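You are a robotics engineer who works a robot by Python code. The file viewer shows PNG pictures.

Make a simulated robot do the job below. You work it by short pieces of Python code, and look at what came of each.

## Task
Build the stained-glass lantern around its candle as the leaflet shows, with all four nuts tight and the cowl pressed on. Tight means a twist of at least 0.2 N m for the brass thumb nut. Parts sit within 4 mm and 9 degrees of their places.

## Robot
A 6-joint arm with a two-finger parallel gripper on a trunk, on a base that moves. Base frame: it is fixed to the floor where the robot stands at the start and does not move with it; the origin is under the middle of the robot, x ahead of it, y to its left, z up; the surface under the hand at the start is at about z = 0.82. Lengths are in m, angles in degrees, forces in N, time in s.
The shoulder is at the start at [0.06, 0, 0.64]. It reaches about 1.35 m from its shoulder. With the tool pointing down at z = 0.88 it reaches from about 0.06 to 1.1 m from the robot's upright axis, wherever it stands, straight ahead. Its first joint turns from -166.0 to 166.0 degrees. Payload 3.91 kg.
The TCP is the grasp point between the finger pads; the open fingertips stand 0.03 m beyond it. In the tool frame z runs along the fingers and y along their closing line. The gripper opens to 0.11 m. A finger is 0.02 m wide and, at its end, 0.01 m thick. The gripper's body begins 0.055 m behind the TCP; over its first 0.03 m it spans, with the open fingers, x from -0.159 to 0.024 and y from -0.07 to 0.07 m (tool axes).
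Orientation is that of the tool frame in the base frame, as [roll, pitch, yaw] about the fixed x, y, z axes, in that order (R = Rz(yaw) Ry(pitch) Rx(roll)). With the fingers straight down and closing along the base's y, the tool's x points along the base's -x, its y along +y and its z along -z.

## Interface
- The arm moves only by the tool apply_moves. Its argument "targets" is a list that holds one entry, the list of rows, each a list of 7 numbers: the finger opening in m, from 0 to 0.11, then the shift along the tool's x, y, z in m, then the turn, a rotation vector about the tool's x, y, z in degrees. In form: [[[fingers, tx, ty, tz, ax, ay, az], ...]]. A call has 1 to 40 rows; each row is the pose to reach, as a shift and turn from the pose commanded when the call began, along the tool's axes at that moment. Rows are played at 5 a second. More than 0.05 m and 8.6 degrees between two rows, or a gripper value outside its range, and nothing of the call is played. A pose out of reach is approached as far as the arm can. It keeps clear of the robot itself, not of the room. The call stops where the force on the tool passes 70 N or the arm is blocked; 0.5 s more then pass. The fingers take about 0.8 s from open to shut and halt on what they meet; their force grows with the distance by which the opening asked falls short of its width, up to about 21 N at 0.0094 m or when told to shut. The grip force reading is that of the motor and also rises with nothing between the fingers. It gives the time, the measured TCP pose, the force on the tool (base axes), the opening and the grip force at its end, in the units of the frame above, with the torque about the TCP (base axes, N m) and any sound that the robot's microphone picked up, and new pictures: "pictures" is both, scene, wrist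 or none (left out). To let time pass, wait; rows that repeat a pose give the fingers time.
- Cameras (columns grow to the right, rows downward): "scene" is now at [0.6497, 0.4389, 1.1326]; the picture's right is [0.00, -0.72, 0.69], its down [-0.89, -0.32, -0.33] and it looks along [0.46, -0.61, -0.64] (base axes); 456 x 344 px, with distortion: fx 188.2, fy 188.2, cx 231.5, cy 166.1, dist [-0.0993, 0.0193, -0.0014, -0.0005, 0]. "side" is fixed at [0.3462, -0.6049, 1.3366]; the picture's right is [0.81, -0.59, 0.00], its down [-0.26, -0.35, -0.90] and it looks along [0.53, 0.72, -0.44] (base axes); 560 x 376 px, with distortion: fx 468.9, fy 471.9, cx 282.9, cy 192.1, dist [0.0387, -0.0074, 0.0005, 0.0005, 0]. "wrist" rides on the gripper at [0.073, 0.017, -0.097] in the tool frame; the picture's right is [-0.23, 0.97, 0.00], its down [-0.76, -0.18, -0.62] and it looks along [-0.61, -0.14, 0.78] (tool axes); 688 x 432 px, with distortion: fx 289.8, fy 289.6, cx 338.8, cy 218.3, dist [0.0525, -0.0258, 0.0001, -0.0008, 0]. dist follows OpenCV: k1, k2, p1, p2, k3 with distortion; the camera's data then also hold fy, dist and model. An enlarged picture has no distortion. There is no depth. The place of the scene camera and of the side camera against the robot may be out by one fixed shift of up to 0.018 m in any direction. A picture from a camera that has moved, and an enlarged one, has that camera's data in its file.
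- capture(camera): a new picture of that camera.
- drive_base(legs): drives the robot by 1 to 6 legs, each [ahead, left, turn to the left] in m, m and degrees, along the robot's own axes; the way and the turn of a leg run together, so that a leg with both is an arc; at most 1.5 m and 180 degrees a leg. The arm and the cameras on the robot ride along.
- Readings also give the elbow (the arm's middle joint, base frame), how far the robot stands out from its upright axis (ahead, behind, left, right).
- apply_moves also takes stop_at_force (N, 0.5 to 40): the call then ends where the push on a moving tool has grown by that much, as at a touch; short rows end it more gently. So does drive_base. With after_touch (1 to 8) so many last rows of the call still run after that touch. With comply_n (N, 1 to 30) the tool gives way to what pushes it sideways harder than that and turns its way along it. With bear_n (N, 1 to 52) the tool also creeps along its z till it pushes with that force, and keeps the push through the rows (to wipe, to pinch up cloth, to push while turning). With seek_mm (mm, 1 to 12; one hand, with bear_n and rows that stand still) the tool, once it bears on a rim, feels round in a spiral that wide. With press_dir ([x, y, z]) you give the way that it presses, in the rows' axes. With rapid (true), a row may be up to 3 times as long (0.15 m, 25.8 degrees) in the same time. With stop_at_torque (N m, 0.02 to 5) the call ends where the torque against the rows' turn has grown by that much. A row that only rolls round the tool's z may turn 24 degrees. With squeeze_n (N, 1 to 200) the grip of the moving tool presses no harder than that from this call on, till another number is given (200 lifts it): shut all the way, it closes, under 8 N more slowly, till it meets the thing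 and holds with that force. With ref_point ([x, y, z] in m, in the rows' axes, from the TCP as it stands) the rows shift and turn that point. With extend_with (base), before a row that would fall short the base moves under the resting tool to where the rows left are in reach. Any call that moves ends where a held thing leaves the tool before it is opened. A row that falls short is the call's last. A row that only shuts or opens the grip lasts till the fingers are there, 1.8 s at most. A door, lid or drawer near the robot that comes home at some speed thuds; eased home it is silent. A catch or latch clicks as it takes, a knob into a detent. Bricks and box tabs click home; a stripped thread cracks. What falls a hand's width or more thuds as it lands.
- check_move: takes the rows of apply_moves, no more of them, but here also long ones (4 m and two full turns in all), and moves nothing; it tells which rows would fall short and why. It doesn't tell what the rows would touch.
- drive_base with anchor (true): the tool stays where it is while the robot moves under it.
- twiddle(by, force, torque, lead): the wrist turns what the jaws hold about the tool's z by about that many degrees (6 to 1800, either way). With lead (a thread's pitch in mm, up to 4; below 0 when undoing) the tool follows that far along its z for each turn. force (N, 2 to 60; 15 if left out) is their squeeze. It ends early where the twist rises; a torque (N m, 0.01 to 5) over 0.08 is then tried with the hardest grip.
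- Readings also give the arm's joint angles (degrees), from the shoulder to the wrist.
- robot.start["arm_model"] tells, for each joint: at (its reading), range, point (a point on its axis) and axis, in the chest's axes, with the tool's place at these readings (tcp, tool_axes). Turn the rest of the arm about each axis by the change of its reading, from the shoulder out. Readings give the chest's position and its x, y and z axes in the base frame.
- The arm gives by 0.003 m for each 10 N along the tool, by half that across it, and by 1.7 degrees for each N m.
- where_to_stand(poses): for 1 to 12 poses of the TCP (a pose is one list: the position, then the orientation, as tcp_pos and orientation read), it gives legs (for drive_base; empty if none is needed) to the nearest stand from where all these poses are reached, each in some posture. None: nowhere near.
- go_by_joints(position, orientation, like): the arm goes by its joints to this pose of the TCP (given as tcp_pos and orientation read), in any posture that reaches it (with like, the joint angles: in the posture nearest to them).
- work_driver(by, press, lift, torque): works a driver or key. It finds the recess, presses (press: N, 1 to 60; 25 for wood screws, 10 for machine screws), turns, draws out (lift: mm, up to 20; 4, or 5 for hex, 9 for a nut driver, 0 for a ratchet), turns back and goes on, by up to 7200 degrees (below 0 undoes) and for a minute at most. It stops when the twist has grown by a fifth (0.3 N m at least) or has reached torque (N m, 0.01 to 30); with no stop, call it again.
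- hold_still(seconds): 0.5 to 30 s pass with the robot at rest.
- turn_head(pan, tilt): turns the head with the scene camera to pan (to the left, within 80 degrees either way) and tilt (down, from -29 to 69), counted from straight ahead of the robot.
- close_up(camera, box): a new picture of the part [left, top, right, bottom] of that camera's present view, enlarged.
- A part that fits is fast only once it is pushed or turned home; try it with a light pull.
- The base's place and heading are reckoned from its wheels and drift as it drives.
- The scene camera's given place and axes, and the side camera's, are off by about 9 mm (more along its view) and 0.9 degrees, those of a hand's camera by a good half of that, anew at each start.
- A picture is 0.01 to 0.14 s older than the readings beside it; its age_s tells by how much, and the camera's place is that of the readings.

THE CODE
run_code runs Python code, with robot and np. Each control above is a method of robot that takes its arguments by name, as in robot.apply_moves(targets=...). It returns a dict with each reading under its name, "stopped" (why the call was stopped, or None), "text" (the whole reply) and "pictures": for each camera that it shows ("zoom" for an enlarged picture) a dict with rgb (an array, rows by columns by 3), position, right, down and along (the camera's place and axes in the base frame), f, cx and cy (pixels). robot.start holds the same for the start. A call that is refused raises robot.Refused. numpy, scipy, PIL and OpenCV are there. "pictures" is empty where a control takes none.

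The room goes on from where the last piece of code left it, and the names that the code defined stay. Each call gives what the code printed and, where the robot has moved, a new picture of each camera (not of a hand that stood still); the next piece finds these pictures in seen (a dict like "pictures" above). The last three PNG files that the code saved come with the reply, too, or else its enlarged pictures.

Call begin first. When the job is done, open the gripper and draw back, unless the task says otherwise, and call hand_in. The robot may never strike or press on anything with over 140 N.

Request:
begin()

```text
The code runs in /workdir/runs/start0.
clock: 0.0
tcp_pos: [0.4868, 0.5045, 1.0721]
orientation: [180.0, -0.1, -179.9]
wrist_force: [0.3, 0.0, 0.2]
moment: [0.03, 0.04, 0.0]
finger_gap: 0.11
grasp_force: 0.0
joint angles: [-49.8, 6.3, 0.0, 82.7, 0.1, 90.9, 49.8]
elbow: [0.1306, 0.0848, 1.2233]
robot x, y, heading: [0.0, 0.0029, -0.1]
stands out: [0.649, 0.305, 0.575, 0.305]
chest position: [0.0604, 0.0017, 0.6381]
chest axes: [[1.0, 0.0, -0.0026], [0.0, 1.0, -0.002], [0.0026, 0.002, 1.0]]
head pan, tilt: [-43.8, -27.2]
at 0 s; pictures: scene, wrist, side
```

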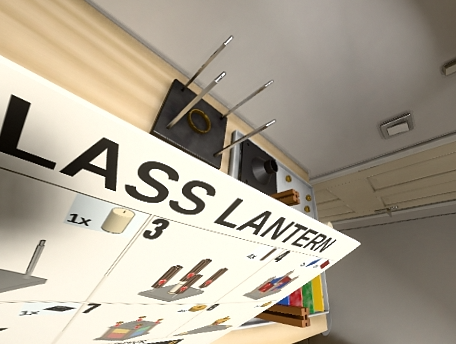

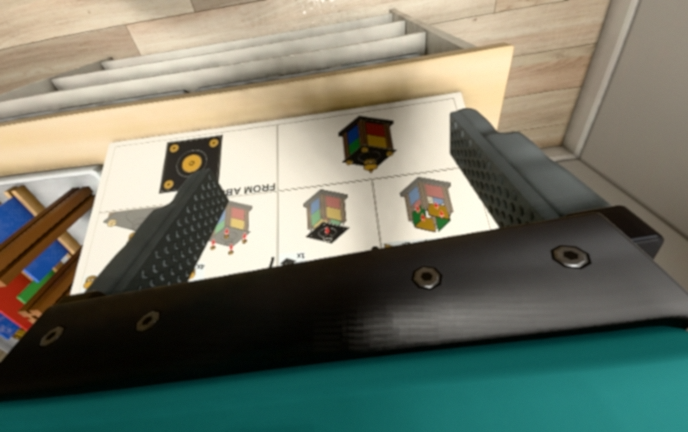

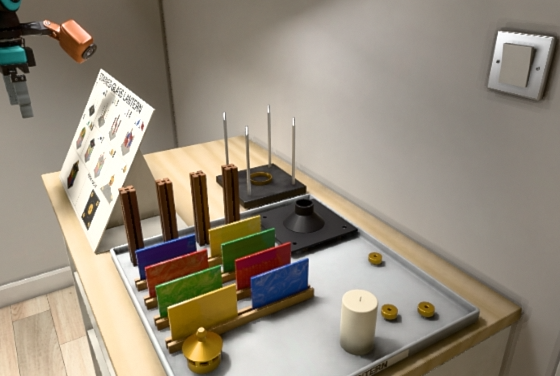

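```python
import json
s=robot.start
for k,v in s.items():
    if k=='pictures':
        for c,p in v.items():
            print(c,{kk:(vv if kk!='rgb' else vv.shape) for kk,vv in p.items()})
    else: print(k,v)
print([m for m in dir(robot) if not m.startswith('_')])
r=robot.close_up(camera='side',box=[40,50,180,260])
r=robot.close_up(camera='side',box=[100,140,330,376])
r=robot.close_up(camera='side',box=[200,90,480,376])
```

```text
stopped None
text clock: 0.0
tcp_pos: [0.4868, 0.5045, 1.0721]
orientation: [180.0, -0.1, -179.9]
wrist_force: [0.3, 0.0, 0.2]
moment: [0.03, 0.04, 0.0]
finger_gap: 0.11
grasp_force: 0.0
joint angles: [-49.8, 6.3, 0.0, 82.7, 0.1, 90.9, 49.8]
elbow: [0.1306, 0.0848, 1.2233]
robot x, y, heading: [0.0, 0.0029, -0.1]
stands out: [0.649, 0.305, 0.575, 0.305]
chest position: [0.0604, 0.0017, 0.6381]
chest axes: [[1.0, 0.0, -0.0026], [0.0, 1.0, -0.002], [0.0026, 0.002, 1.0]]
head pan, tilt: [-43.8, -27.2]
clock 0.0
tcp_pos [0.4868, 0.5045, 1.0721]
orientation [180.0, -0.1, -179.9]
wrist_force [0.3, 0.0, 0.2]
moment [0.03, 0.04, 0.0]
finger_gap 0.11
grasp_force 0.0
joint angles [-49.8, 6.3, 0.0, 82.7, 0.1, 90.9, 49.8]
elbow [0.1306, 0.0848, 1.2233]
robot x, y, heading [0.0, 0.0029, -0.1]
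stands out [0.649, 0.305, 0.575, 0.305]
chest position [0.0604, 0.0017, 0.6381]
chest axes [[1.0, 0.0, -0.0026], [0.0, 1.0, -0.002], [0.0026, 0.002, 1.0]]
head pan, tilt [-43.8, -27.2]
scene {'position': array([0.6497, 0.4389, 1.1326]), 'right': array([ 0.0024, -0.7235,  0.6903]), 'down': array([-0.8898, -0.3165, -0.3287]), 'along': array([ 0.4563, -0.6135, -0.6445]), 'f': 188.2, 'cx': 231.5, 'cy': 166.1, 'fy': 188.2, 'dist': array([-0.0993,  0.0193, -0.0014, -0.0005,  0.    ]), 'model': 'radial', 'age_s': 0.123, 'rgb': (344, 456, 3)}
wrist {'position': array([0.4133, 0.5212, 1.1699]), 'right': array([ 2.254e-01,  9.742e-01, -3.000e-04]), 'down': array([ 0.7634, -0.1764,  0.6213]), 'along': array([ 0.6053, -0.1403, -0.7836]), 'f': 289.8, 'cx': 338.8, 'cy': 218.3, 'fy': 289.6, 'dist': array([ 0.0525, -0.0258,  0.0001, -0.0008,  0.    ]), 'model': 'radial', 'age_s': 0.138, 'rgb': (432, 688, 3)}
side {'position': array([ 0.3462, -0.6049,  1.3366]), 'right': array([ 0.805 , -0.5932,  0.    ]), 'down': array([-0.2594, -0.352 , -0.8993]), 'along': array([ 0.5335,  0.724 , -0.4373]), 'f': 468.9, 'cx': 282.9, 'cy': 192.1, 'fy': 471.9, 'dist': array([ 0.0387, -0.0074,  0.0005,  0.0005,  0.    ]), 'model': 'radial', 'age_s': 0.108, 'rgb': (376, 560, 3)}
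arm_model {'at': [-49.82, 6.31, 0.0, 82.65, 0.13, 90.87, 49.78], 'range': [[-164.0, 164.0], [-84.0, 118.0], [0.0, 0.0], [2.0, 147.0], [-164.0, 164.0], [-115.0, 115.0], [-172.0, 172.0]], 'point': [[-0.0013, -0.001, -0.1493], [-0.0017, -0.0013, 0.0007], [0.0105, 0.0133, 0.1775], [0.0685, 0.0825, 0.5852], [0.1807, 0.2155, 0.6351], [0.4207, 0.4997, 0.6431], [0.4209, 0.5001, 0.5731]], 'axis': [[0.0026, 0.002, -1.0], [-0.7641, 0.6451, -0.0007], [0.0, 0.0, 0.0], [-0.7641, 0.6451, -0.0007], [0.645, 0.7639, 0.0213], [-0.7641, 0.6451, 0.0016], [0.0028, 0.0057, -1.0]], 'slides': [False, False, False, False, False, False, False], 'tcp': [0.4213, 0.5009, 0.4381], 'tool_axes': [[-1.0, -0.0009, -0.0028], [-0.0009, 1.0, 0.0057], [0.0028, 0.0057, -1.0]]}
['Refused', 'start']
at 0 s; pictures: 002_zoom.png, 003_zoom.png, 004_zoom.png
```

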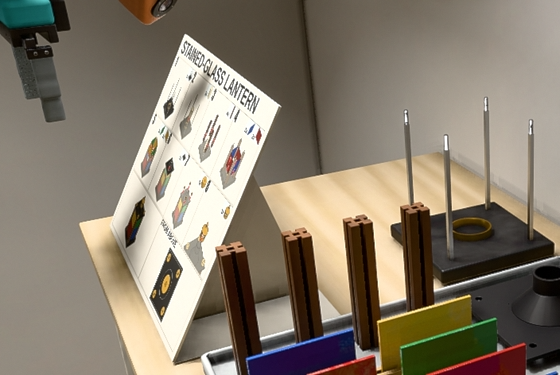

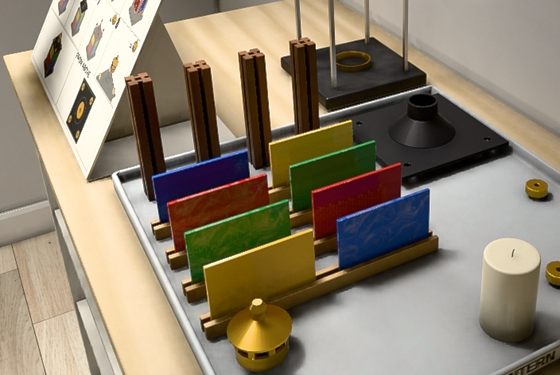

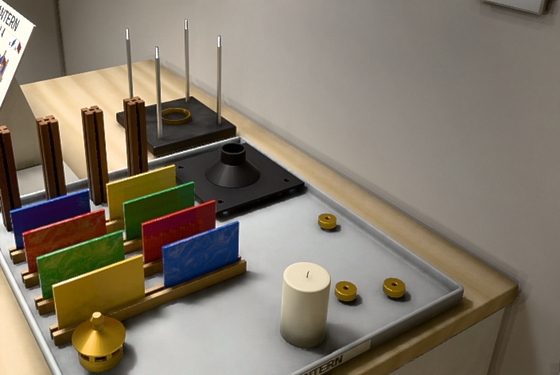

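```python
import time, cv2
from PIL import Image
from scipy.spatial.transform import Rotation as Rot
np.set_printoptions(precision=4,suppress=True,linewidth=150)
S={'last':robot.start}
def RofO(o): return Rot.from_euler('xyz',o,degrees=True).as_matrix()
def OofR(R): return Rot.from_matrix(R).as_euler('xyz',degrees=True)
def pose(r=None):
    r=r or S['last']; return np.array(r['tcp_pos']),RofO(r['orientation'])
def save(img,name,scale=1):
    im=Image.fromarray(np.ascontiguousarray(img).astype(np.uint8))
    if scale!=1: im=im.resize((int(im.width*scale),int(im.height*scale)),Image.LANCZOS)
    im.save(name)
def Kof(p): return np.array([[p['f'],0,p['cx']],[0,p.get('fy',p['f']),p['cy']],[0,0,1.]])
def Dof(p): return np.array(p['dist'],float) if 'dist' in p and p['dist'] is not None else np.zeros(5)
def Rc(p): return np.array([p['right'],p['down'],p['along']]).T
def ray(p,uv):
    n=cv2.undistortPoints(np.array(uv,float).reshape(-1,1,2),Kof(p),Dof(p)).reshape(-1,2)
    d=np.c_[n,np.ones(len(n))]@Rc(p).T
    d/=np.linalg.norm(d,axis=1)[:,None]
    return d[0] if np.ndim(uv)==1 else d
def onz(p,uv,z):
    d=ray(p,uv); o=np.array(p['position'])
    if d.ndim==1: return o+d*(z-o[2])/d[2]
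    return o+d*((z-o[2])/d[:,2])[:,None]
def proj(p,X):
    X=np.array(X,float); one=X.ndim==1
    Xc=(X.reshape(-1,3)-p['position'])@Rc(p)
    uv,_=cv2.projectPoints(Xc,np.zeros(3),np.zeros(3),Kof(p),Dof(p))
    uv=uv.reshape(-1,2); return uv[0] if one else uv
def tri(obs):
    A=np.zeros((3,3));b=np.zeros(3)
    for p,uv in obs:
        d=ray(p,uv);M=np.eye(3)-np.outer(d,d);A+=M;b+=M@p['position']
    X=np.linalg.solve(A,b)
    return X,[np.round(proj(p,X)-np.array(uv),1) for p,uv in obs]
sp=robot.start['pictures']
print(onz(sp['side'],[97,253],0.82),onz(sp['side'],[60,176],0.82),onz(sp['side'],[521,312],0.82),onz(sp['side'],[42,174],0.82),onz(sp['side'],[262,195],0.82))
print(onz(sp['side'],[358,345],0.825),onz(sp['side'],[202,365],0.825),onz(sp['side'],[305,226],0.825),onz(sp['side'],[426,313],0.825))
print(tri([(sp['side'],[155,109]),(sp['scene'],[361,244])]))
r=robot.close_up(camera='scene',box=[0,160,240,344])
r=robot.close_up(camera='wrist',box=[100,90,500,290])
```

```text
[0.5173 0.2484 0.82  ] [0.5526 0.6853 0.82  ] [ 1.0259 -0.3413  0.82  ] [0.5172 0.7277 0.82  ] [0.9249 0.268  0.82  ]
[ 0.753  -0.2417  0.825 ] [ 0.5476 -0.1382  0.825 ] [0.9097 0.0789 0.825 ] [ 0.8926 -0.2558  0.825 ]
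(array([0.6619, 0.2305, 1.0886]), [array([-0.9,  1. ]), array([ 1.4, -2.4])])
at 0 s; pictures: 005_zoom.png, 006_zoom.png
```

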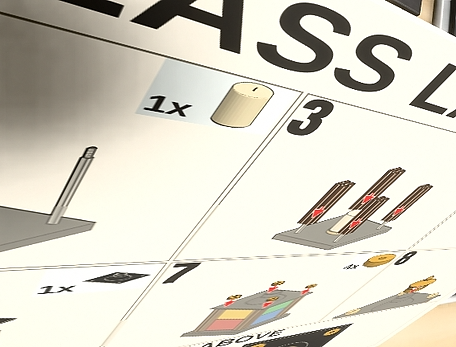

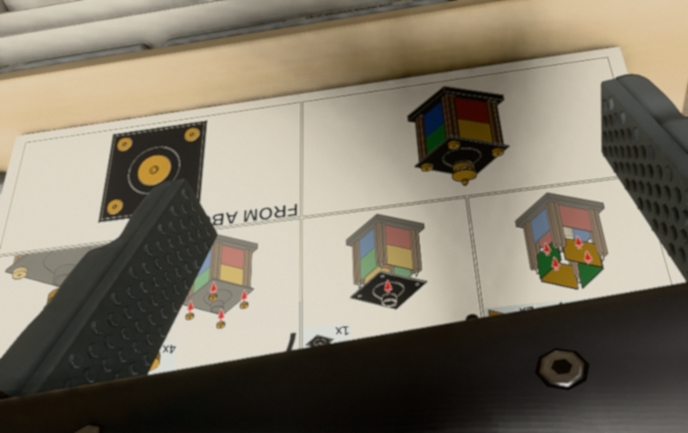

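```python
S['grip']=0.11
def upd(r):
    if 'tcp_pos' in r: S['last']=r
    return r
def brief(r):
    ks=['clock','tcp_pos','orientation','wrist_force','moment','finger_gap','grasp_force']
    print(' | '.join(f"{k}:{r[k]}" for k in ks if k in r),'| stopped:',r.get('stopped'))
    known=('clock','tcp_pos','orientation','wrist_force','moment','finger_gap','grasp_force','joint angles','elbow','robot x','stands out','chest','head pan')
    for l in r['text'].split('\n'):
        if not l.startswith(known): print('   >',l)
def rows_to(P,R=None,g=None,step=0.04,astep=7.5,start=None,n=None):
    p0,R0=start or pose()
    if R is None: R=R0
    g=S['grip'] if g is None else g
    d=R0.T@(np.array(P,float)-p0); rv=Rot.from_matrix(R0.T@R).as_rotvec(degrees=True)
    n=n or max(1,int(np.ceil(np.linalg.norm(d)/step)),int(np.ceil(np.linalg.norm(rv)/astep)))
    return [[float(g)]+list(map(float,d*i/n))+list(map(float,rv*i/n)) for i in range(1,n+1)]
def mv(P=None,R=None,g=None,step=0.04,astep=7.5,q=False,**kw):
    if P is None: P=pose()[0]
    if g is not None: S['grip']=g
    rows=rows_to(P,R,g,step,astep)
    while len(rows)>40:
        r=upd(robot.apply_moves(targets=[rows[:40]],**kw))
        if r['stopped']: brief(r); return r
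        rows=rows_to(P,R,g,step,astep)
    r=upd(robot.apply_moves(targets=[rows],**kw))
    if not q or r['stopped']: brief(r)
    return r
def dmv(d,**kw): return mv(pose()[0]+np.array(d,float),**kw)
def Rdown(yaw=0):
    # yaw=0: as at start (closing along y, tool x toward -x)
    return Rot.from_euler('z',yaw,degrees=True).as_matrix()@np.array([[-1,0,0],[0,1,0],[0,0,-1.]])
def chk(P,R=None):
    r=robot.check_move(targets=[rows_to(P,R,step=0.05,astep=8.5)[-40:]]); print(r['text']); return r
r=dmv([-0.03,0,0.06])
r=dmv([-0.12,0,0.06],pictures='both')
print(r['text'])
for c,p in r['pictures'].items(): print(c,p['position'],p['right'],p['down'],p['along'])
```

```text
clock:1.8 | tcp_pos:[0.4563, 0.5055, 1.1333] | orientation:[-179.9, -0.2, 180.0] | wrist_force:[-0.2, -0.4, -0.3] | moment:[0.02, 0.01, 0.01] | finger_gap:0.11 | grasp_force:0.1 | stopped: None
   > joints allow a turn about the tool's z of: [120.0, -220.0]
clock:3.4 | tcp_pos:[0.3343, 0.5047, 1.1925] | orientation:[-179.9, -0.2, 180.0] | wrist_force:[-0.6, -0.7, -0.4] | moment:[-0.01, 0.02, 0.04] | finger_gap:0.11 | grasp_force:0.1 | stopped: None
   > joints allow a turn about the tool's z of: [100.0, -220.0]
clock: 3.4
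tcp_pos: [0.3343, 0.5047, 1.1925]
orientation: [-179.9, -0.2, 180.0]
wrist_force: [-0.6, -0.7, -0.4]
moment: [-0.01, 0.02, 0.04]
finger_gap: 0.11
grasp_force: 0.1
joint angles: [-61.5, 0.1, 0.0, 77.0, 0.1, 102.8, 61.5]
elbow: [0.0832, 0.0411, 1.2338]
joints allow a turn about the tool's z of: [100.0, -220.0]
robot x, y, heading: [0.0, 0.0029, -0.1]
stands out: [0.496, 0.305, 0.574, 0.305]
chest position: [0.0599, 0.0015, 0.6382]
chest axes: [[1.0, 0.0, -0.0019], [0.0, 1.0, -0.0017], [0.0019, 0.0017, 1.0]]
head pan, tilt: [-43.8, -27.2]
scene [0.4973 0.4377 1.253 ] [ 0.0023 -0.7225  0.6913] [-0.89   -0.3167 -0.328 ] [ 0.4559 -0.6146 -0.6438]
wrist [0.261  0.5209 1.2903] [0.227  0.9739 0.0003] [ 0.7633 -0.1781  0.621 ] [ 0.6049 -0.1407 -0.7838]
at 3 s; pictures: scene, wrist, side
```

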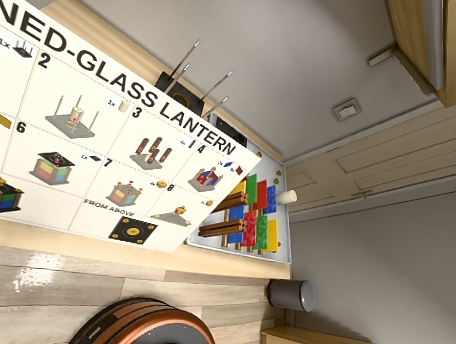

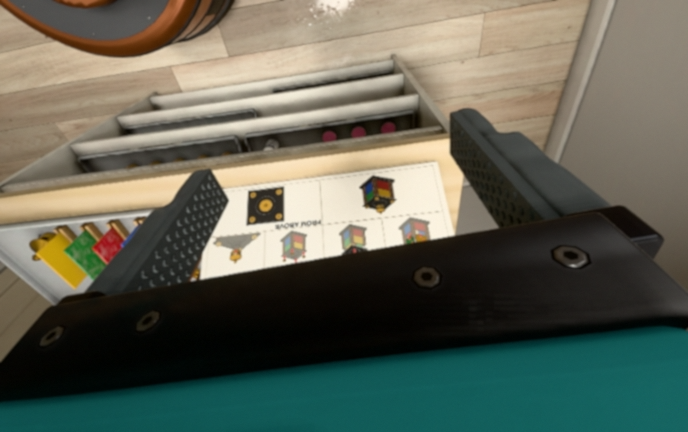

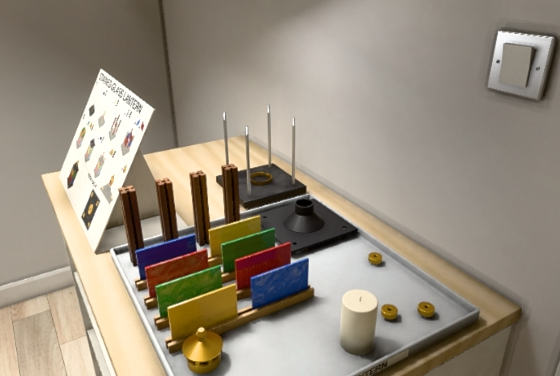

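```python
def caminfo(p):
    P,R=pose()
    print('pos',p['position'],'along',p['along'],'right',p['right'],'| tool: pos',R.T@(p['position']-P),'along',R.T@p['along'],'right',R.T@p['right'])
caminfo(seen['scene'])
r=upd(robot.turn_head(pan=0,tilt=-27)); brief(r); print(r['head pan, tilt']); caminfo(r['pictures']['scene']); save(r['pictures']['scene']['rgb'],'a.png')
r=upd(robot.turn_head(pan=0,tilt=10)); brief(r); print(r['head pan, tilt']); caminfo(r['pictures']['scene']); save(r['pictures']['scene']['rgb'],'b.png')
```

```text
pos [0.4973 0.4377 1.253 ] along [ 0.4559 -0.6146 -0.6438] right [ 0.0023 -0.7225  0.6913] | tool: pos [-0.1628 -0.0671 -0.061 ] along [-0.4581 -0.6135  0.6433] right [ 0.0001 -0.7237 -0.69  ]
clock:4.9 | tcp_pos:[0.3344, 0.5047, 1.1927] | orientation:[-179.9, -0.2, 180.0] | wrist_force:[0.2, 0.0, 0.5] | moment:[0.03, -0.04, 0.01] | finger_gap:0.11 | grasp_force:0.2 | stopped: None
[0.0, -27.0]
pos [0.497  0.5041 1.2261] along [ 0.4515  0.0013 -0.8923] right [ 0.0009 -1.     -0.001 ] | tool: pos [-0.1625 -0.0007 -0.034 ] along [-0.4546  0.0029  0.8907] right [-0.0009 -1.      0.0027]
clock:6.3 | tcp_pos:[0.3344, 0.5047, 1.1927] | orientation:[-179.9, -0.2, 180.0] | wrist_force:[-0.4, -0.5, -0.3] | moment:[-0.02, 0.0, 0.01] | finger_gap:0.11 | grasp_force:0.1 | stopped: None
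[0.0, 10.1]
pos [0.4232 0.5041 1.1993] along [-0.1786  0.001  -0.9839] right [ 0.0008 -1.     -0.0011] | tool: pos [-0.0888 -0.0006 -0.0069] along [0.1752 0.0027 0.9845] right [-0.0008 -1.      0.0028]
at 6 s; pictures: scene, wrist, side, a.png, b.png
```

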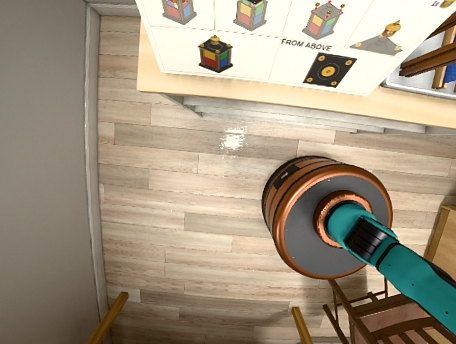

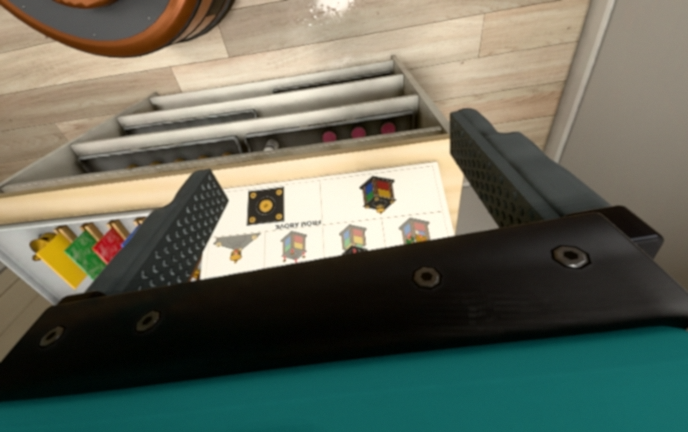

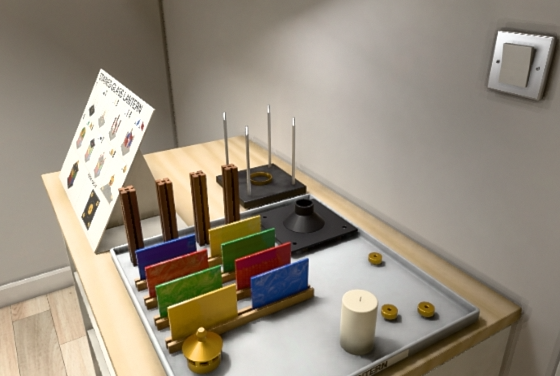

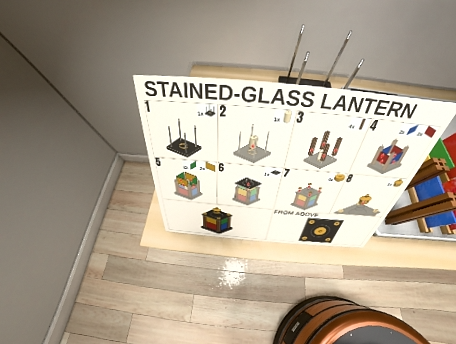

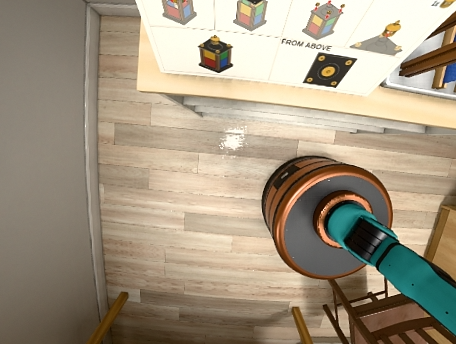

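```python
r=upd(robot.turn_head(pan=0,tilt=-28))
Rl=Rot.from_euler('y',-32,degrees=True).as_matrix()@Rdown(0)
print(Rl)
chk([0.27,0.46,1.0],Rl)
r=mv([0.27,0.46,1.0],Rl,pictures='scene')
caminfo(r['pictures']['scene'])
save(r['pictures']['scene']['rgb'],'a.png',2)
```

```text
[[-0.848   0.      0.5299]
 [ 0.      1.      0.    ]
 [-0.5299  0.     -0.848 ]]
every row is in reach
clock:9.5 | tcp_pos:[0.2727, 0.4596, 1.0009] | orientation:[179.3, 32.2, 179.9] | wrist_force:[-0.4, -0.9, 0.0] | moment:[-0.01, -0.01, -0.04] | finger_gap:0.11 | grasp_force:0.0 | stopped: None
   > joints allow a turn about the tool's z of: [80.0, -250.0]
pos [0.3922 0.4594 1.1176] along [ 0.8661  0.0083 -0.4998] right [ 0.0044 -0.9999 -0.009 ] | tool: pos [-0.1633  0.0004 -0.0351] along [-0.4665 -0.001   0.8845] right [-0.0004 -0.9999 -0.0013]
at 10 s; pictures: scene, wrist, side, a.png
```

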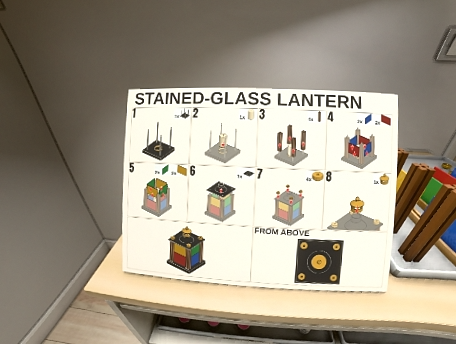

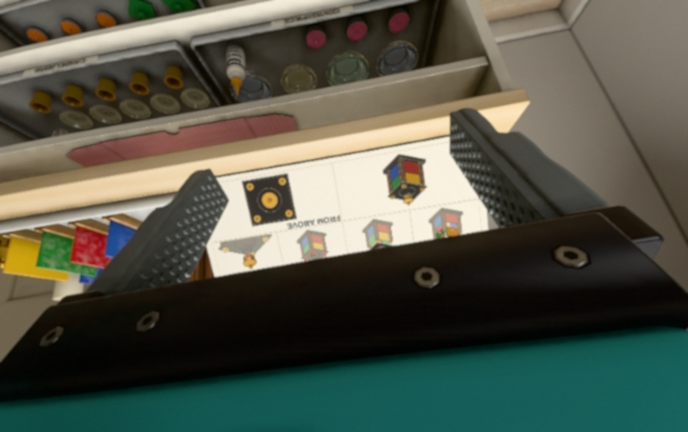

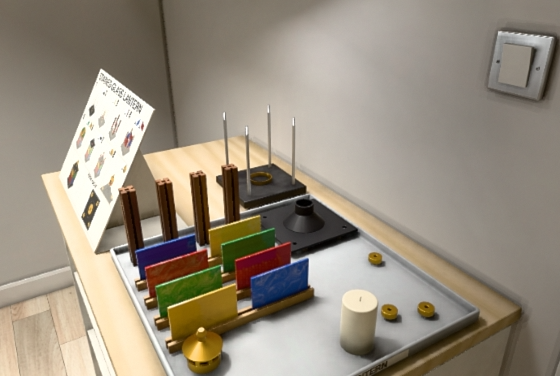

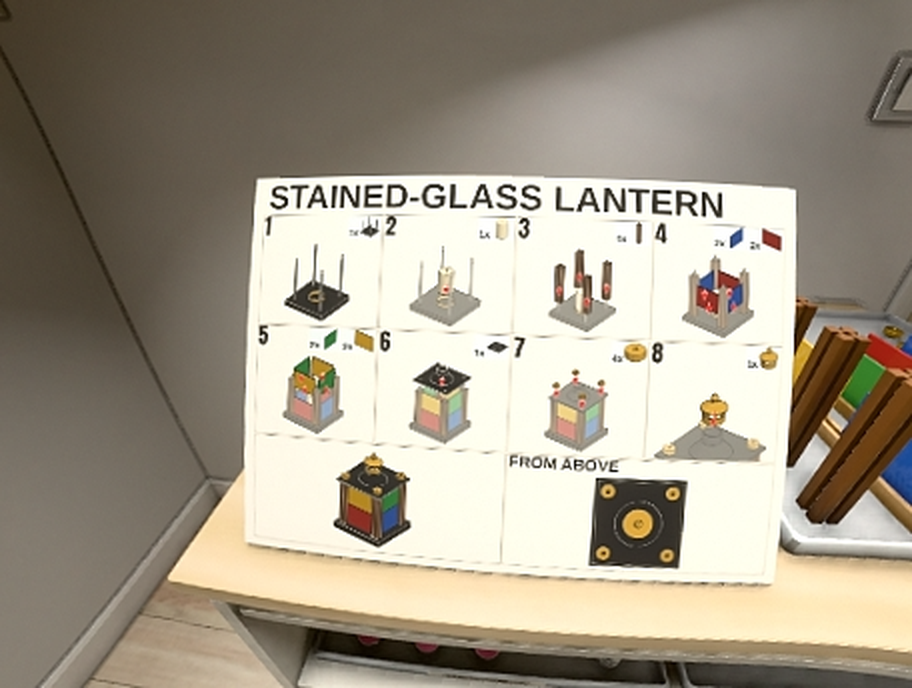

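```python
def zoom(cam,box):
    r=robot.close_up(camera=cam,box=[int(round(b)) for b in box]); return r['pictures']['zoom']
def grid(ims,ncol):
    h=max(i.shape[0] for i in ims);w=max(i.shape[1] for i in ims)
    nr=-(-len(ims)//ncol); G=np.zeros((nr*h,ncol*w,3),np.uint8)
    for k,i in enumerate(ims): G[k//ncol*h:k//ncol*h+i.shape[0],k%ncol*w:k%ncol*w+i.shape[1]]=i
    return G
bs=[[122,104,202,166],[186,104,266,168],[250,106,330,170],[318,109,398,173],[120,160,200,222],[182,162,262,226],[248,165,328,229],[316,169,396,233],[148,218,228,278],[280,228,360,290]]
Z=[zoom('scene',b)['rgb'] for b in bs]
print([z.shape for z in Z])
save(grid(Z[:4],2),'a.png',1.3);save(grid(Z[4:8],2),'b.png',1.3);save(grid(Z[8:],2),'c.png',1.5)
```

```text
[(347, 456, 3), (347, 456, 3), (347, 456, 3), (347, 456, 3), (347, 456, 3), (347, 456, 3), (347, 456, 3), (347, 456, 3), (347, 456, 3), (347, 456, 3)]
at 10 s; pictures: a.png, b.png, c.png
```

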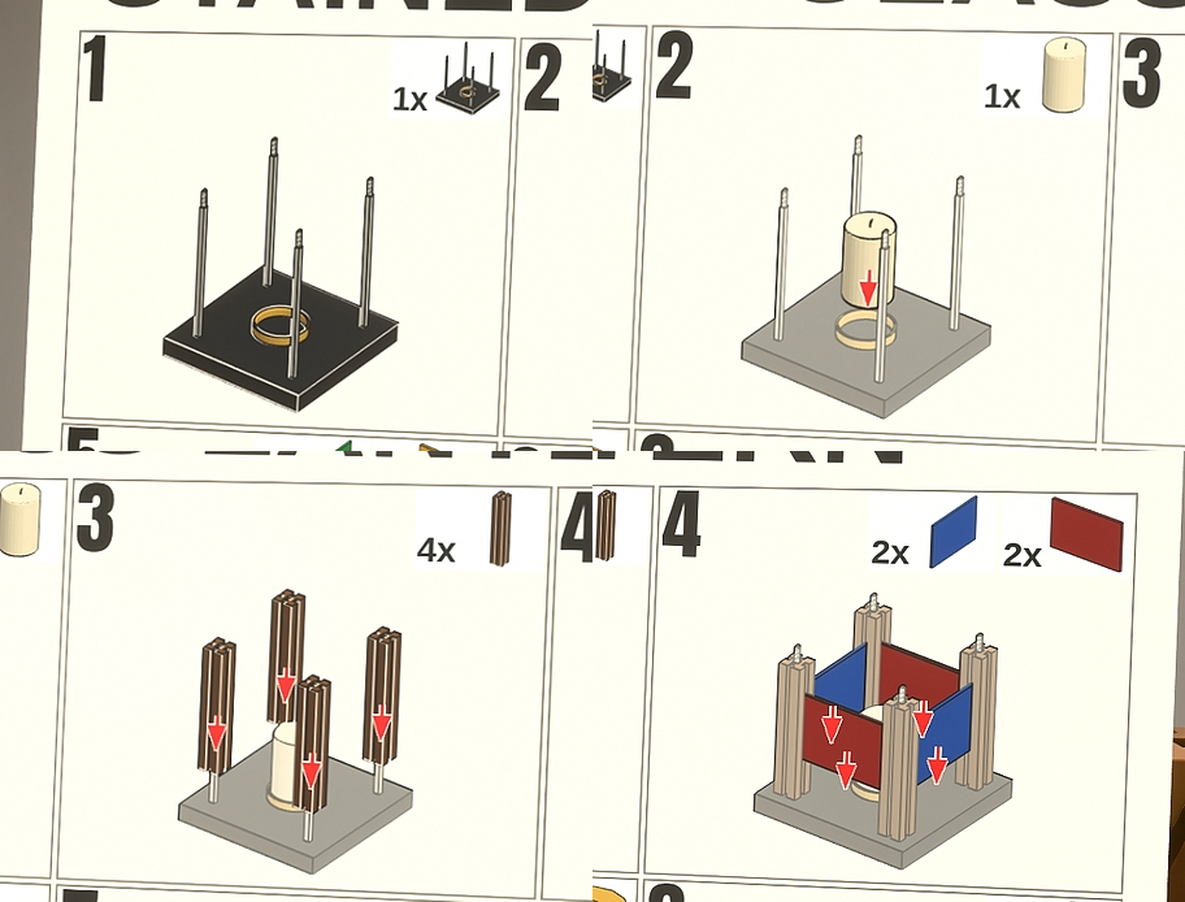

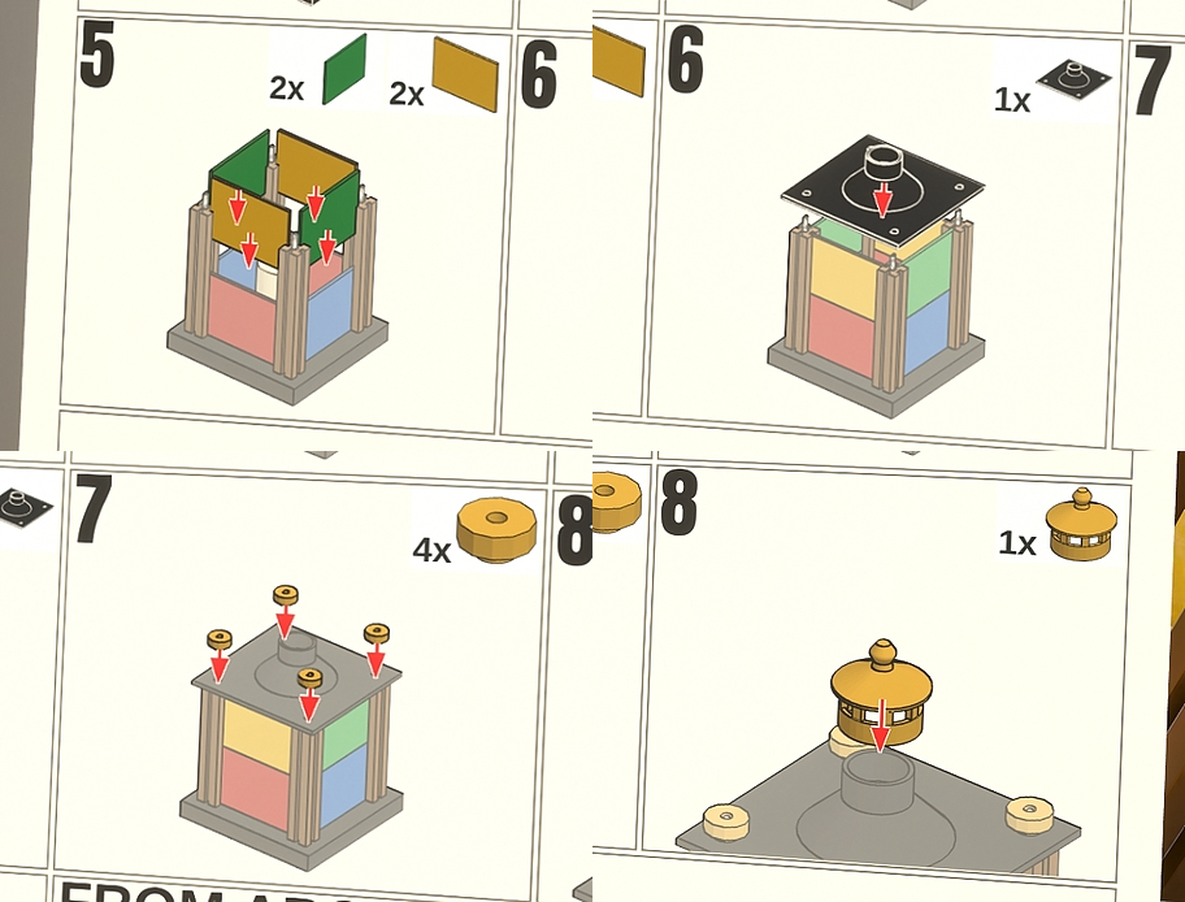

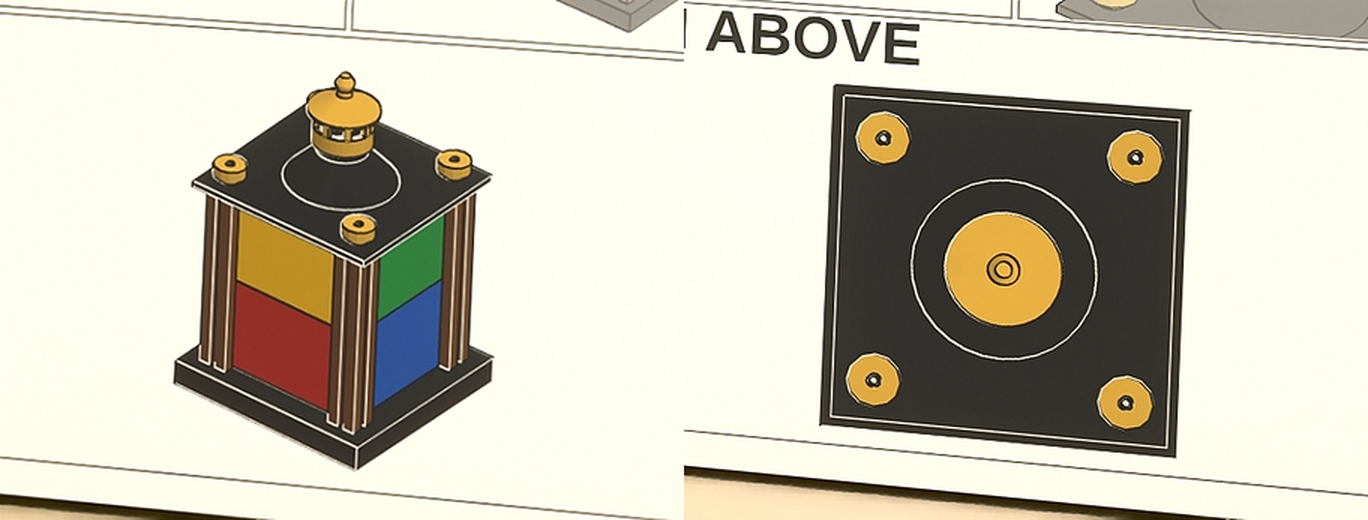

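```python
r=mv([0.30,0.40,1.22],Rdown(0),q=True)
r=mv([0.55,0.0,1.2],Rdown(0))
r=upd(robot.turn_head(pan=0,tilt=-12)); caminfo(r['pictures']['scene'])
V0=zoom('scene',[100,60,380,270]); print({k:v for k,v in V0.items() if k!='rgb'})
save(V0['rgb'],'a.png',2)
print(r['text'])
```

```text
clock:14.8 | tcp_pos:[0.5495, -0.0041, 1.2032] | orientation:[-179.9, 0.0, -180.0] | wrist_force:[0.0, 0.1, 0.1] | moment:[0.02, -0.03, 0.03] | finger_gap:0.11 | grasp_force:0.0 | stopped: None
   > joints allow a turn about the tool's z of: [150.0, -150.0]
pos [ 0.6836 -0.0029  1.2203] along [ 0.2069 -0.0025 -0.9784] right [-0.0025 -1.      0.0021] | tool: pos [-0.1345 -0.0012 -0.0178] along [-0.2069 -0.0008  0.9784] right [ 0.0025 -1.     -0.0004]
{'position': array([ 0.6836, -0.0029,  1.2203]), 'right': array([-0.0025, -1.    ,  0.0021]), 'down': array([-0.9784,  0.002 , -0.2069]), 'along': array([ 0.2069, -0.0025, -0.9784]), 'f': 280.7, 'cx': 212.2, 'cy': 174.4, 'age_s': 0.106}
clock: 16.0
tcp_pos: [0.5491, -0.0017, 1.2025]
orientation: [-179.9, 0.0, -180.0]
wrist_force: [0.5, -0.3, 0.1]
moment: [0.01, -0.03, 0.04]
finger_gap: 0.11
grasp_force: 0.1
joint angles: [0.3, -7.7, 0.0, 83.8, -0.1, 103.9, -0.1]
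elbow: [0.0273, -0.0001, 1.2322]
robot x, y, heading: [0.0, 0.0029, -0.1]
stands out: [0.693, 0.305, 0.305, 0.305]
chest position: [0.0624, -0.0003, 0.6391]
chest axes: [[1.0, 0.0, -0.0023], [0.0, 1.0, 0.0], [0.0023, 0.0, 1.0]]
head pan, tilt: [0.0, -12.0]
at 16 s; pictures: scene, wrist, side, a.png
```

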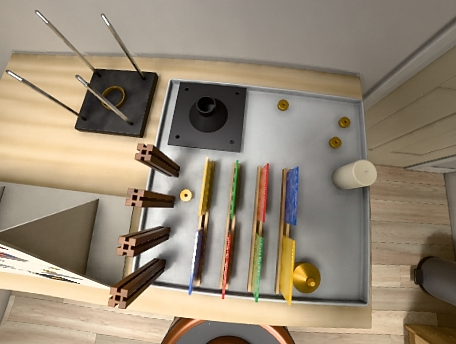

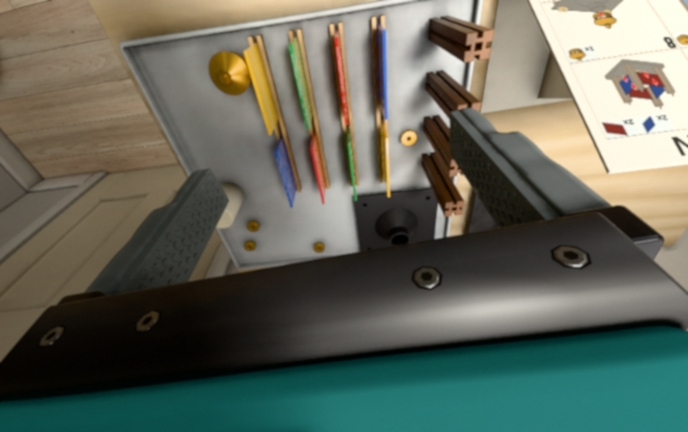

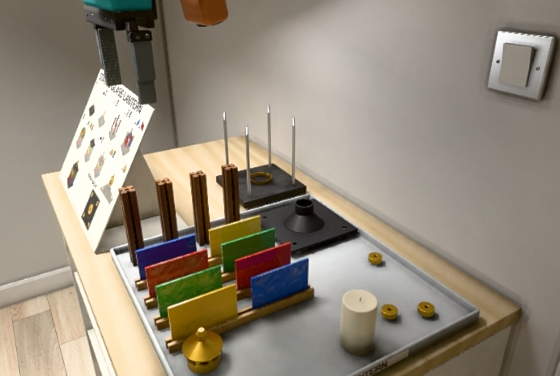

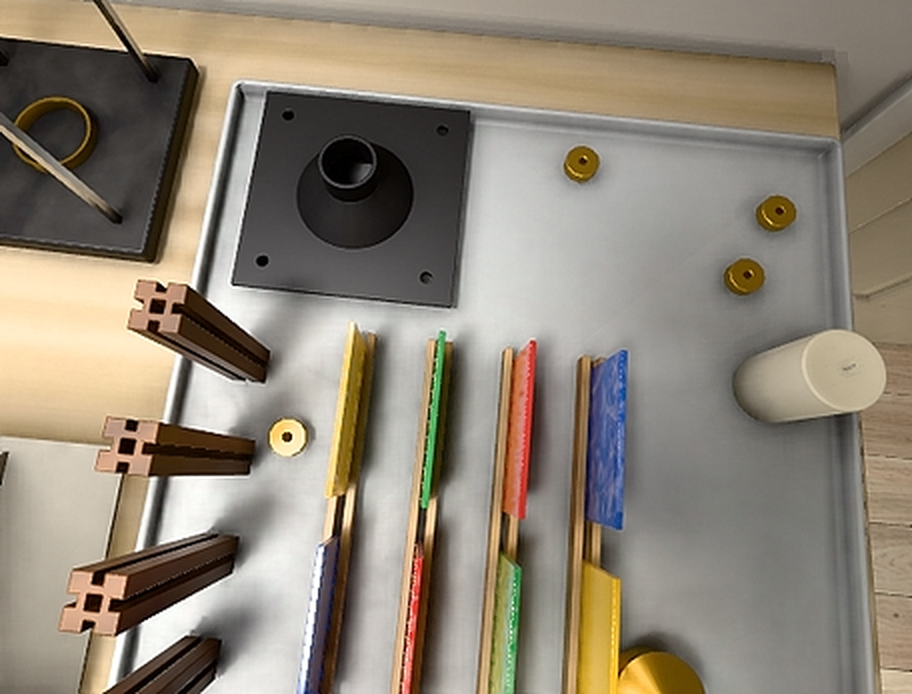

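```python
p=seen['scene']
for nm,uv,z in [('table front',[372,327],0.82),('table front',[150,310],0.82),('table back',[360,73],0.82),('table back',[14,51],0.82),('base c',[114,97],0.845),('rod',[37,10],1.0),('rod',[103,15],1.0),('rod',[8,71],1.0),('rod',[78,77],1.0)]:
    print(nm,onz(p,uv,z))
for P in [[0.98,0.33,1.16],[0.92,0.27,1.2],[0.98,0.33,1.1]]:
    print(robot.where_to_stand(poses=[P+[180,0,90]])['text'])
r=upd(robot.turn_head(pan=0,tilt=15))
z=zoom('scene',[100,100,400,330]); save(z['rgb'],'a.png',1.5)
r=upd(robot.turn_head(pan=0,tilt=-12))
```

```text
table front [ 0.431  -0.2903  0.82  ]
table front [0.4739 0.1596 0.82  ]
table back [ 1.0172 -0.3427  0.82  ]
table back [1.108  0.6235 0.82  ]
base c [0.9278 0.2694 0.845 ]
rod [1.0005 0.3254 1.    ]
rod [0.981  0.2045 1.    ]
rod [0.8801 0.3409 1.    ]
rod [0.8629 0.2197 1.    ]
legs: [[0.15, 0.15, 0.0]]
legs: [[0.15, 0.15, 0.0]]
legs: [[0.15, 0.15, 0.0]]
at 19 s; pictures: scene, wrist, side, a.png
```

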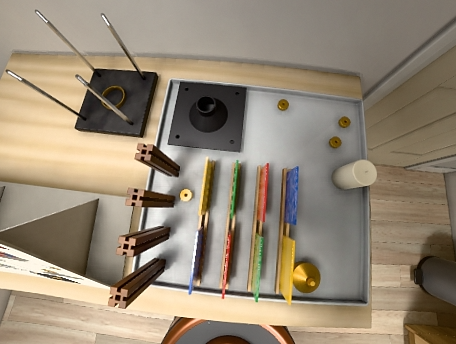

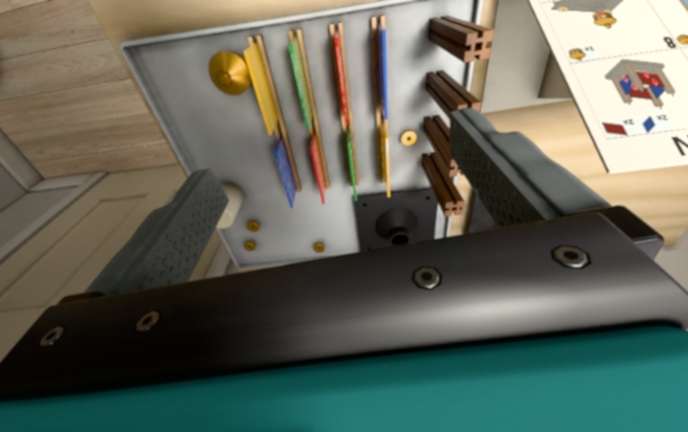

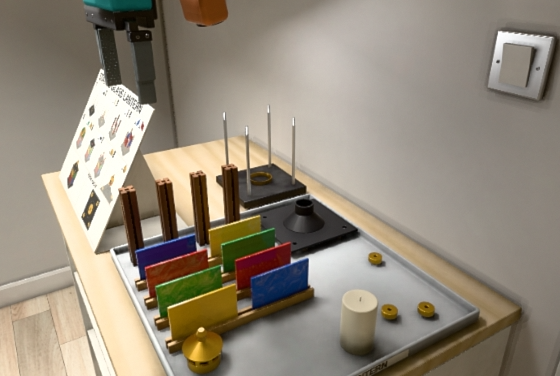

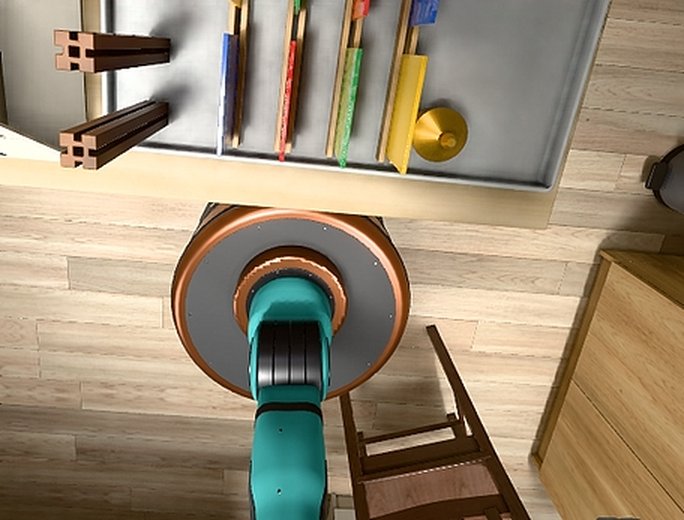

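```python
r=upd(robot.drive_base(legs=[[0.12,0.06,0]],stop_at_force=10)); print(r['text'])
r=upd(robot.hold_still(seconds=1)); brief(r)
for P,yaw in [([1.0,0.325,1.16],-90),([1.0,0.325,1.16],180),([0.55,0.1,0.95],0),([0.55,-0.14,0.85],0)]:
    print(robot.where_to_stand(poses=[P+list(OofR(Rdown(yaw)))])['text'])
```

```text
clock: 22.0
tcp_pos: [0.6686, 0.056, 1.2045]
orientation: [-179.9, 0.0, -180.0]
wrist_force: [-0.5, -0.1, -0.1]
moment: [-0.01, -0.02, 0.0]
finger_gap: 0.11
grasp_force: 0.0
joint angles: [0.3, -7.7, 0.0, 83.8, -0.2, 103.9, -0.2]
elbow: [0.1464, 0.0595, 1.237]
robot x, y, heading: [0.1224, 0.0573, 0.2]
stands out: [0.693, 0.305, 0.305, 0.305]
chest position: [0.1805, 0.0598, 0.6403]
chest axes: [[1.0, 0.0009, -0.0022], [-0.0009, 1.0, 0.0], [0.0022, 0.0, 1.0]]
head pan, tilt: [0.0, -12.0]
clock:23.0 | tcp_pos:[0.6687, 0.056, 1.2043] | orientation:[-179.9, 0.0, -180.0] | wrist_force:[-0.8, 0.8, -0.1] | moment:[-0.01, 0.03, 0.0] | finger_gap:0.11 | grasp_force:0.1 | stopped: None
   > mean force: [0.01, 0.03, -0.14]
legs: [[0.075, 0.45, 0.0]]
legs: [[0.525, 0.975, 0.0]]
legs: []
legs: []
at 23 s; pictures: scene, wrist, side
```

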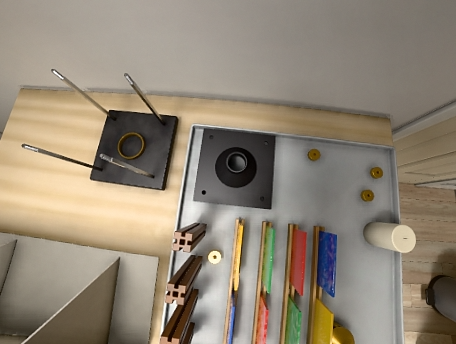

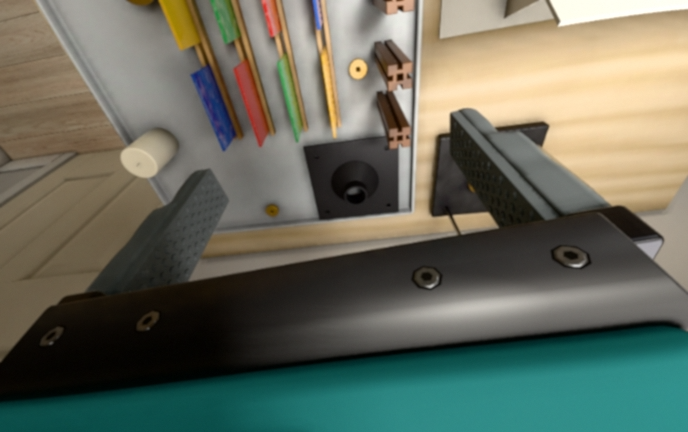

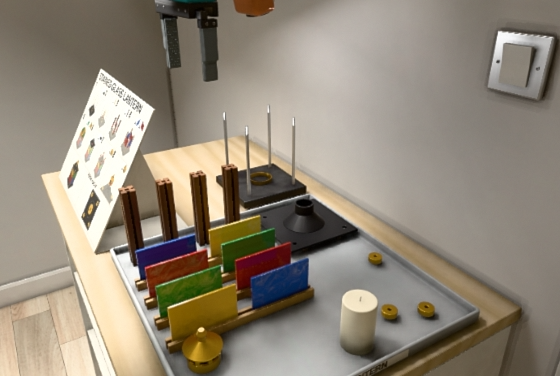

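```python
def chk(P,R=None):
    rows=rows_to(P,R,n=8)
    r=robot.check_move(targets=[rows]); print(np.array(P),r['text']); return r
for z in [1.10,1.13,1.15,1.17,1.19]:
    chk([1.0,0.325,z],Rdown(-95))
for yaw in [-150,-170,175,85,130]:
    chk([0.93,0.27,1.12],Rdown(yaw))
```

```text
[1.    0.325 1.1  ] every row is in reach
[1.    0.325 1.13 ] every row is in reach
[1.    0.325 1.15 ] every row is in reach
[1.    0.325 1.17 ] would fall short: row 8 (row 8: joint 5 at its end (1 is at the shoulder); short by 0.009 m and 2.0 degrees; no clear posture reaches the last pose from here; it does with the base 0.1 m ahead and 0.0 to the left; it does with the tool turned by [19.0, -23.0, 0.0] degrees about the base axes; with extend_with the robot looks for a place from which the rows are in reach)
[1.    0.325 1.19 ] would fall short: row 8 (row 8: joint 5 at its end (1 is at the shoulder); short by 0.036 m and 8.0 degrees; no clear posture reaches the last pose from here; it does with the base 0.2 m ahead and 0.0 to the left; it does with the tool turned by [19.0, -23.0, 0.0] degrees about the base axes; with extend_with the robot looks for a place from which the rows are in reach)
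[0.93 0.27 1.12] every row is in reach
[0.93 0.27 1.12] would fall short: row 8 (row 8: joint 6 at its end (1 is at the shoulder); short by 0.025 m and 12.0 degrees; no clear posture reaches the last pose from here; it does with the base 0.1 m ahead and 0.0 to the left; it does with the tool turned by [-9.0, -12.0, 0.0] degrees about the base axes; with extend_with the robot looks for a place from which the rows are in reach)
[0.93 0.27 1.12] every row is in reach
[0.93 0.27 1.12] every row is in reach
[0.93 0.27 1.12] every row is in reach
at 23 s; pictures: scene, wrist, side
```

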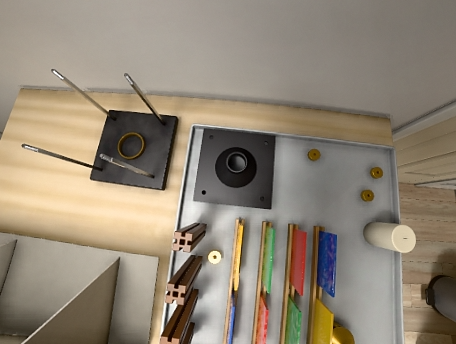

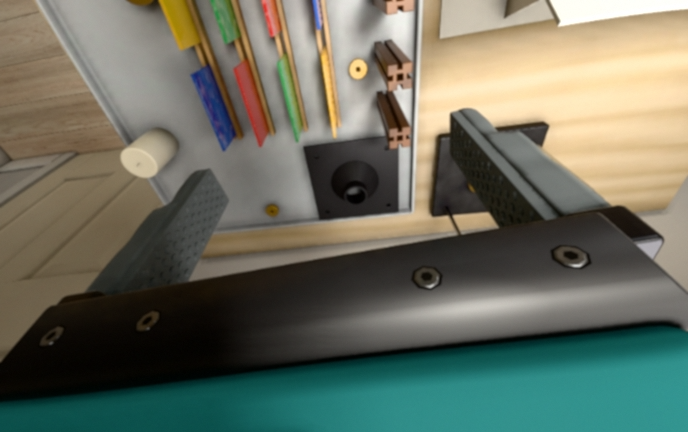

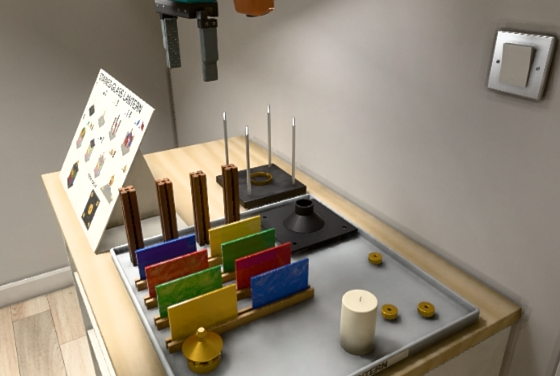

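```python
import pickle
def zat(cam,uv,half=None,k=6):
    W,H={'scene':(456,344),'wrist':(688,432),'side':(560,376)}[cam]
    w=W/k;h=H/k
    l=min(max(uv[0]-w/2,0),W-w);t=min(max(uv[1]-h/2,0),H-h)
    return zoom(cam,[l,t,l+w,t+h])
Z=[zat('wrist',uv) for uv in [(395,75),(355,185),(272,210),(150,155)]]
save(grid([z['rgb'] for z in Z],2),'a.png')
Z2=[zat('scene',uv) for uv in [(195,250),(225,185),(372,185),(120,160),(65,85),(135,90)]]
save(grid([z['rgb'] for z in Z2],3),'b.png')
print({k:v for k,v in Z[0].items() if k!='rgb'})
```

```text
{'position': array([0.5958, 0.0742, 1.3005]), 'right': array([ 0.2288,  0.9735, -0.0038]), 'down': array([ 0.7622, -0.1767,  0.6227]), 'along': array([ 0.6055, -0.1454, -0.7824]), 'f': 1769.6, 'cx': 4.4, 'cy': 1079.6, 'age_s': 0.119}
at 23 s; pictures: a.png, b.png
```

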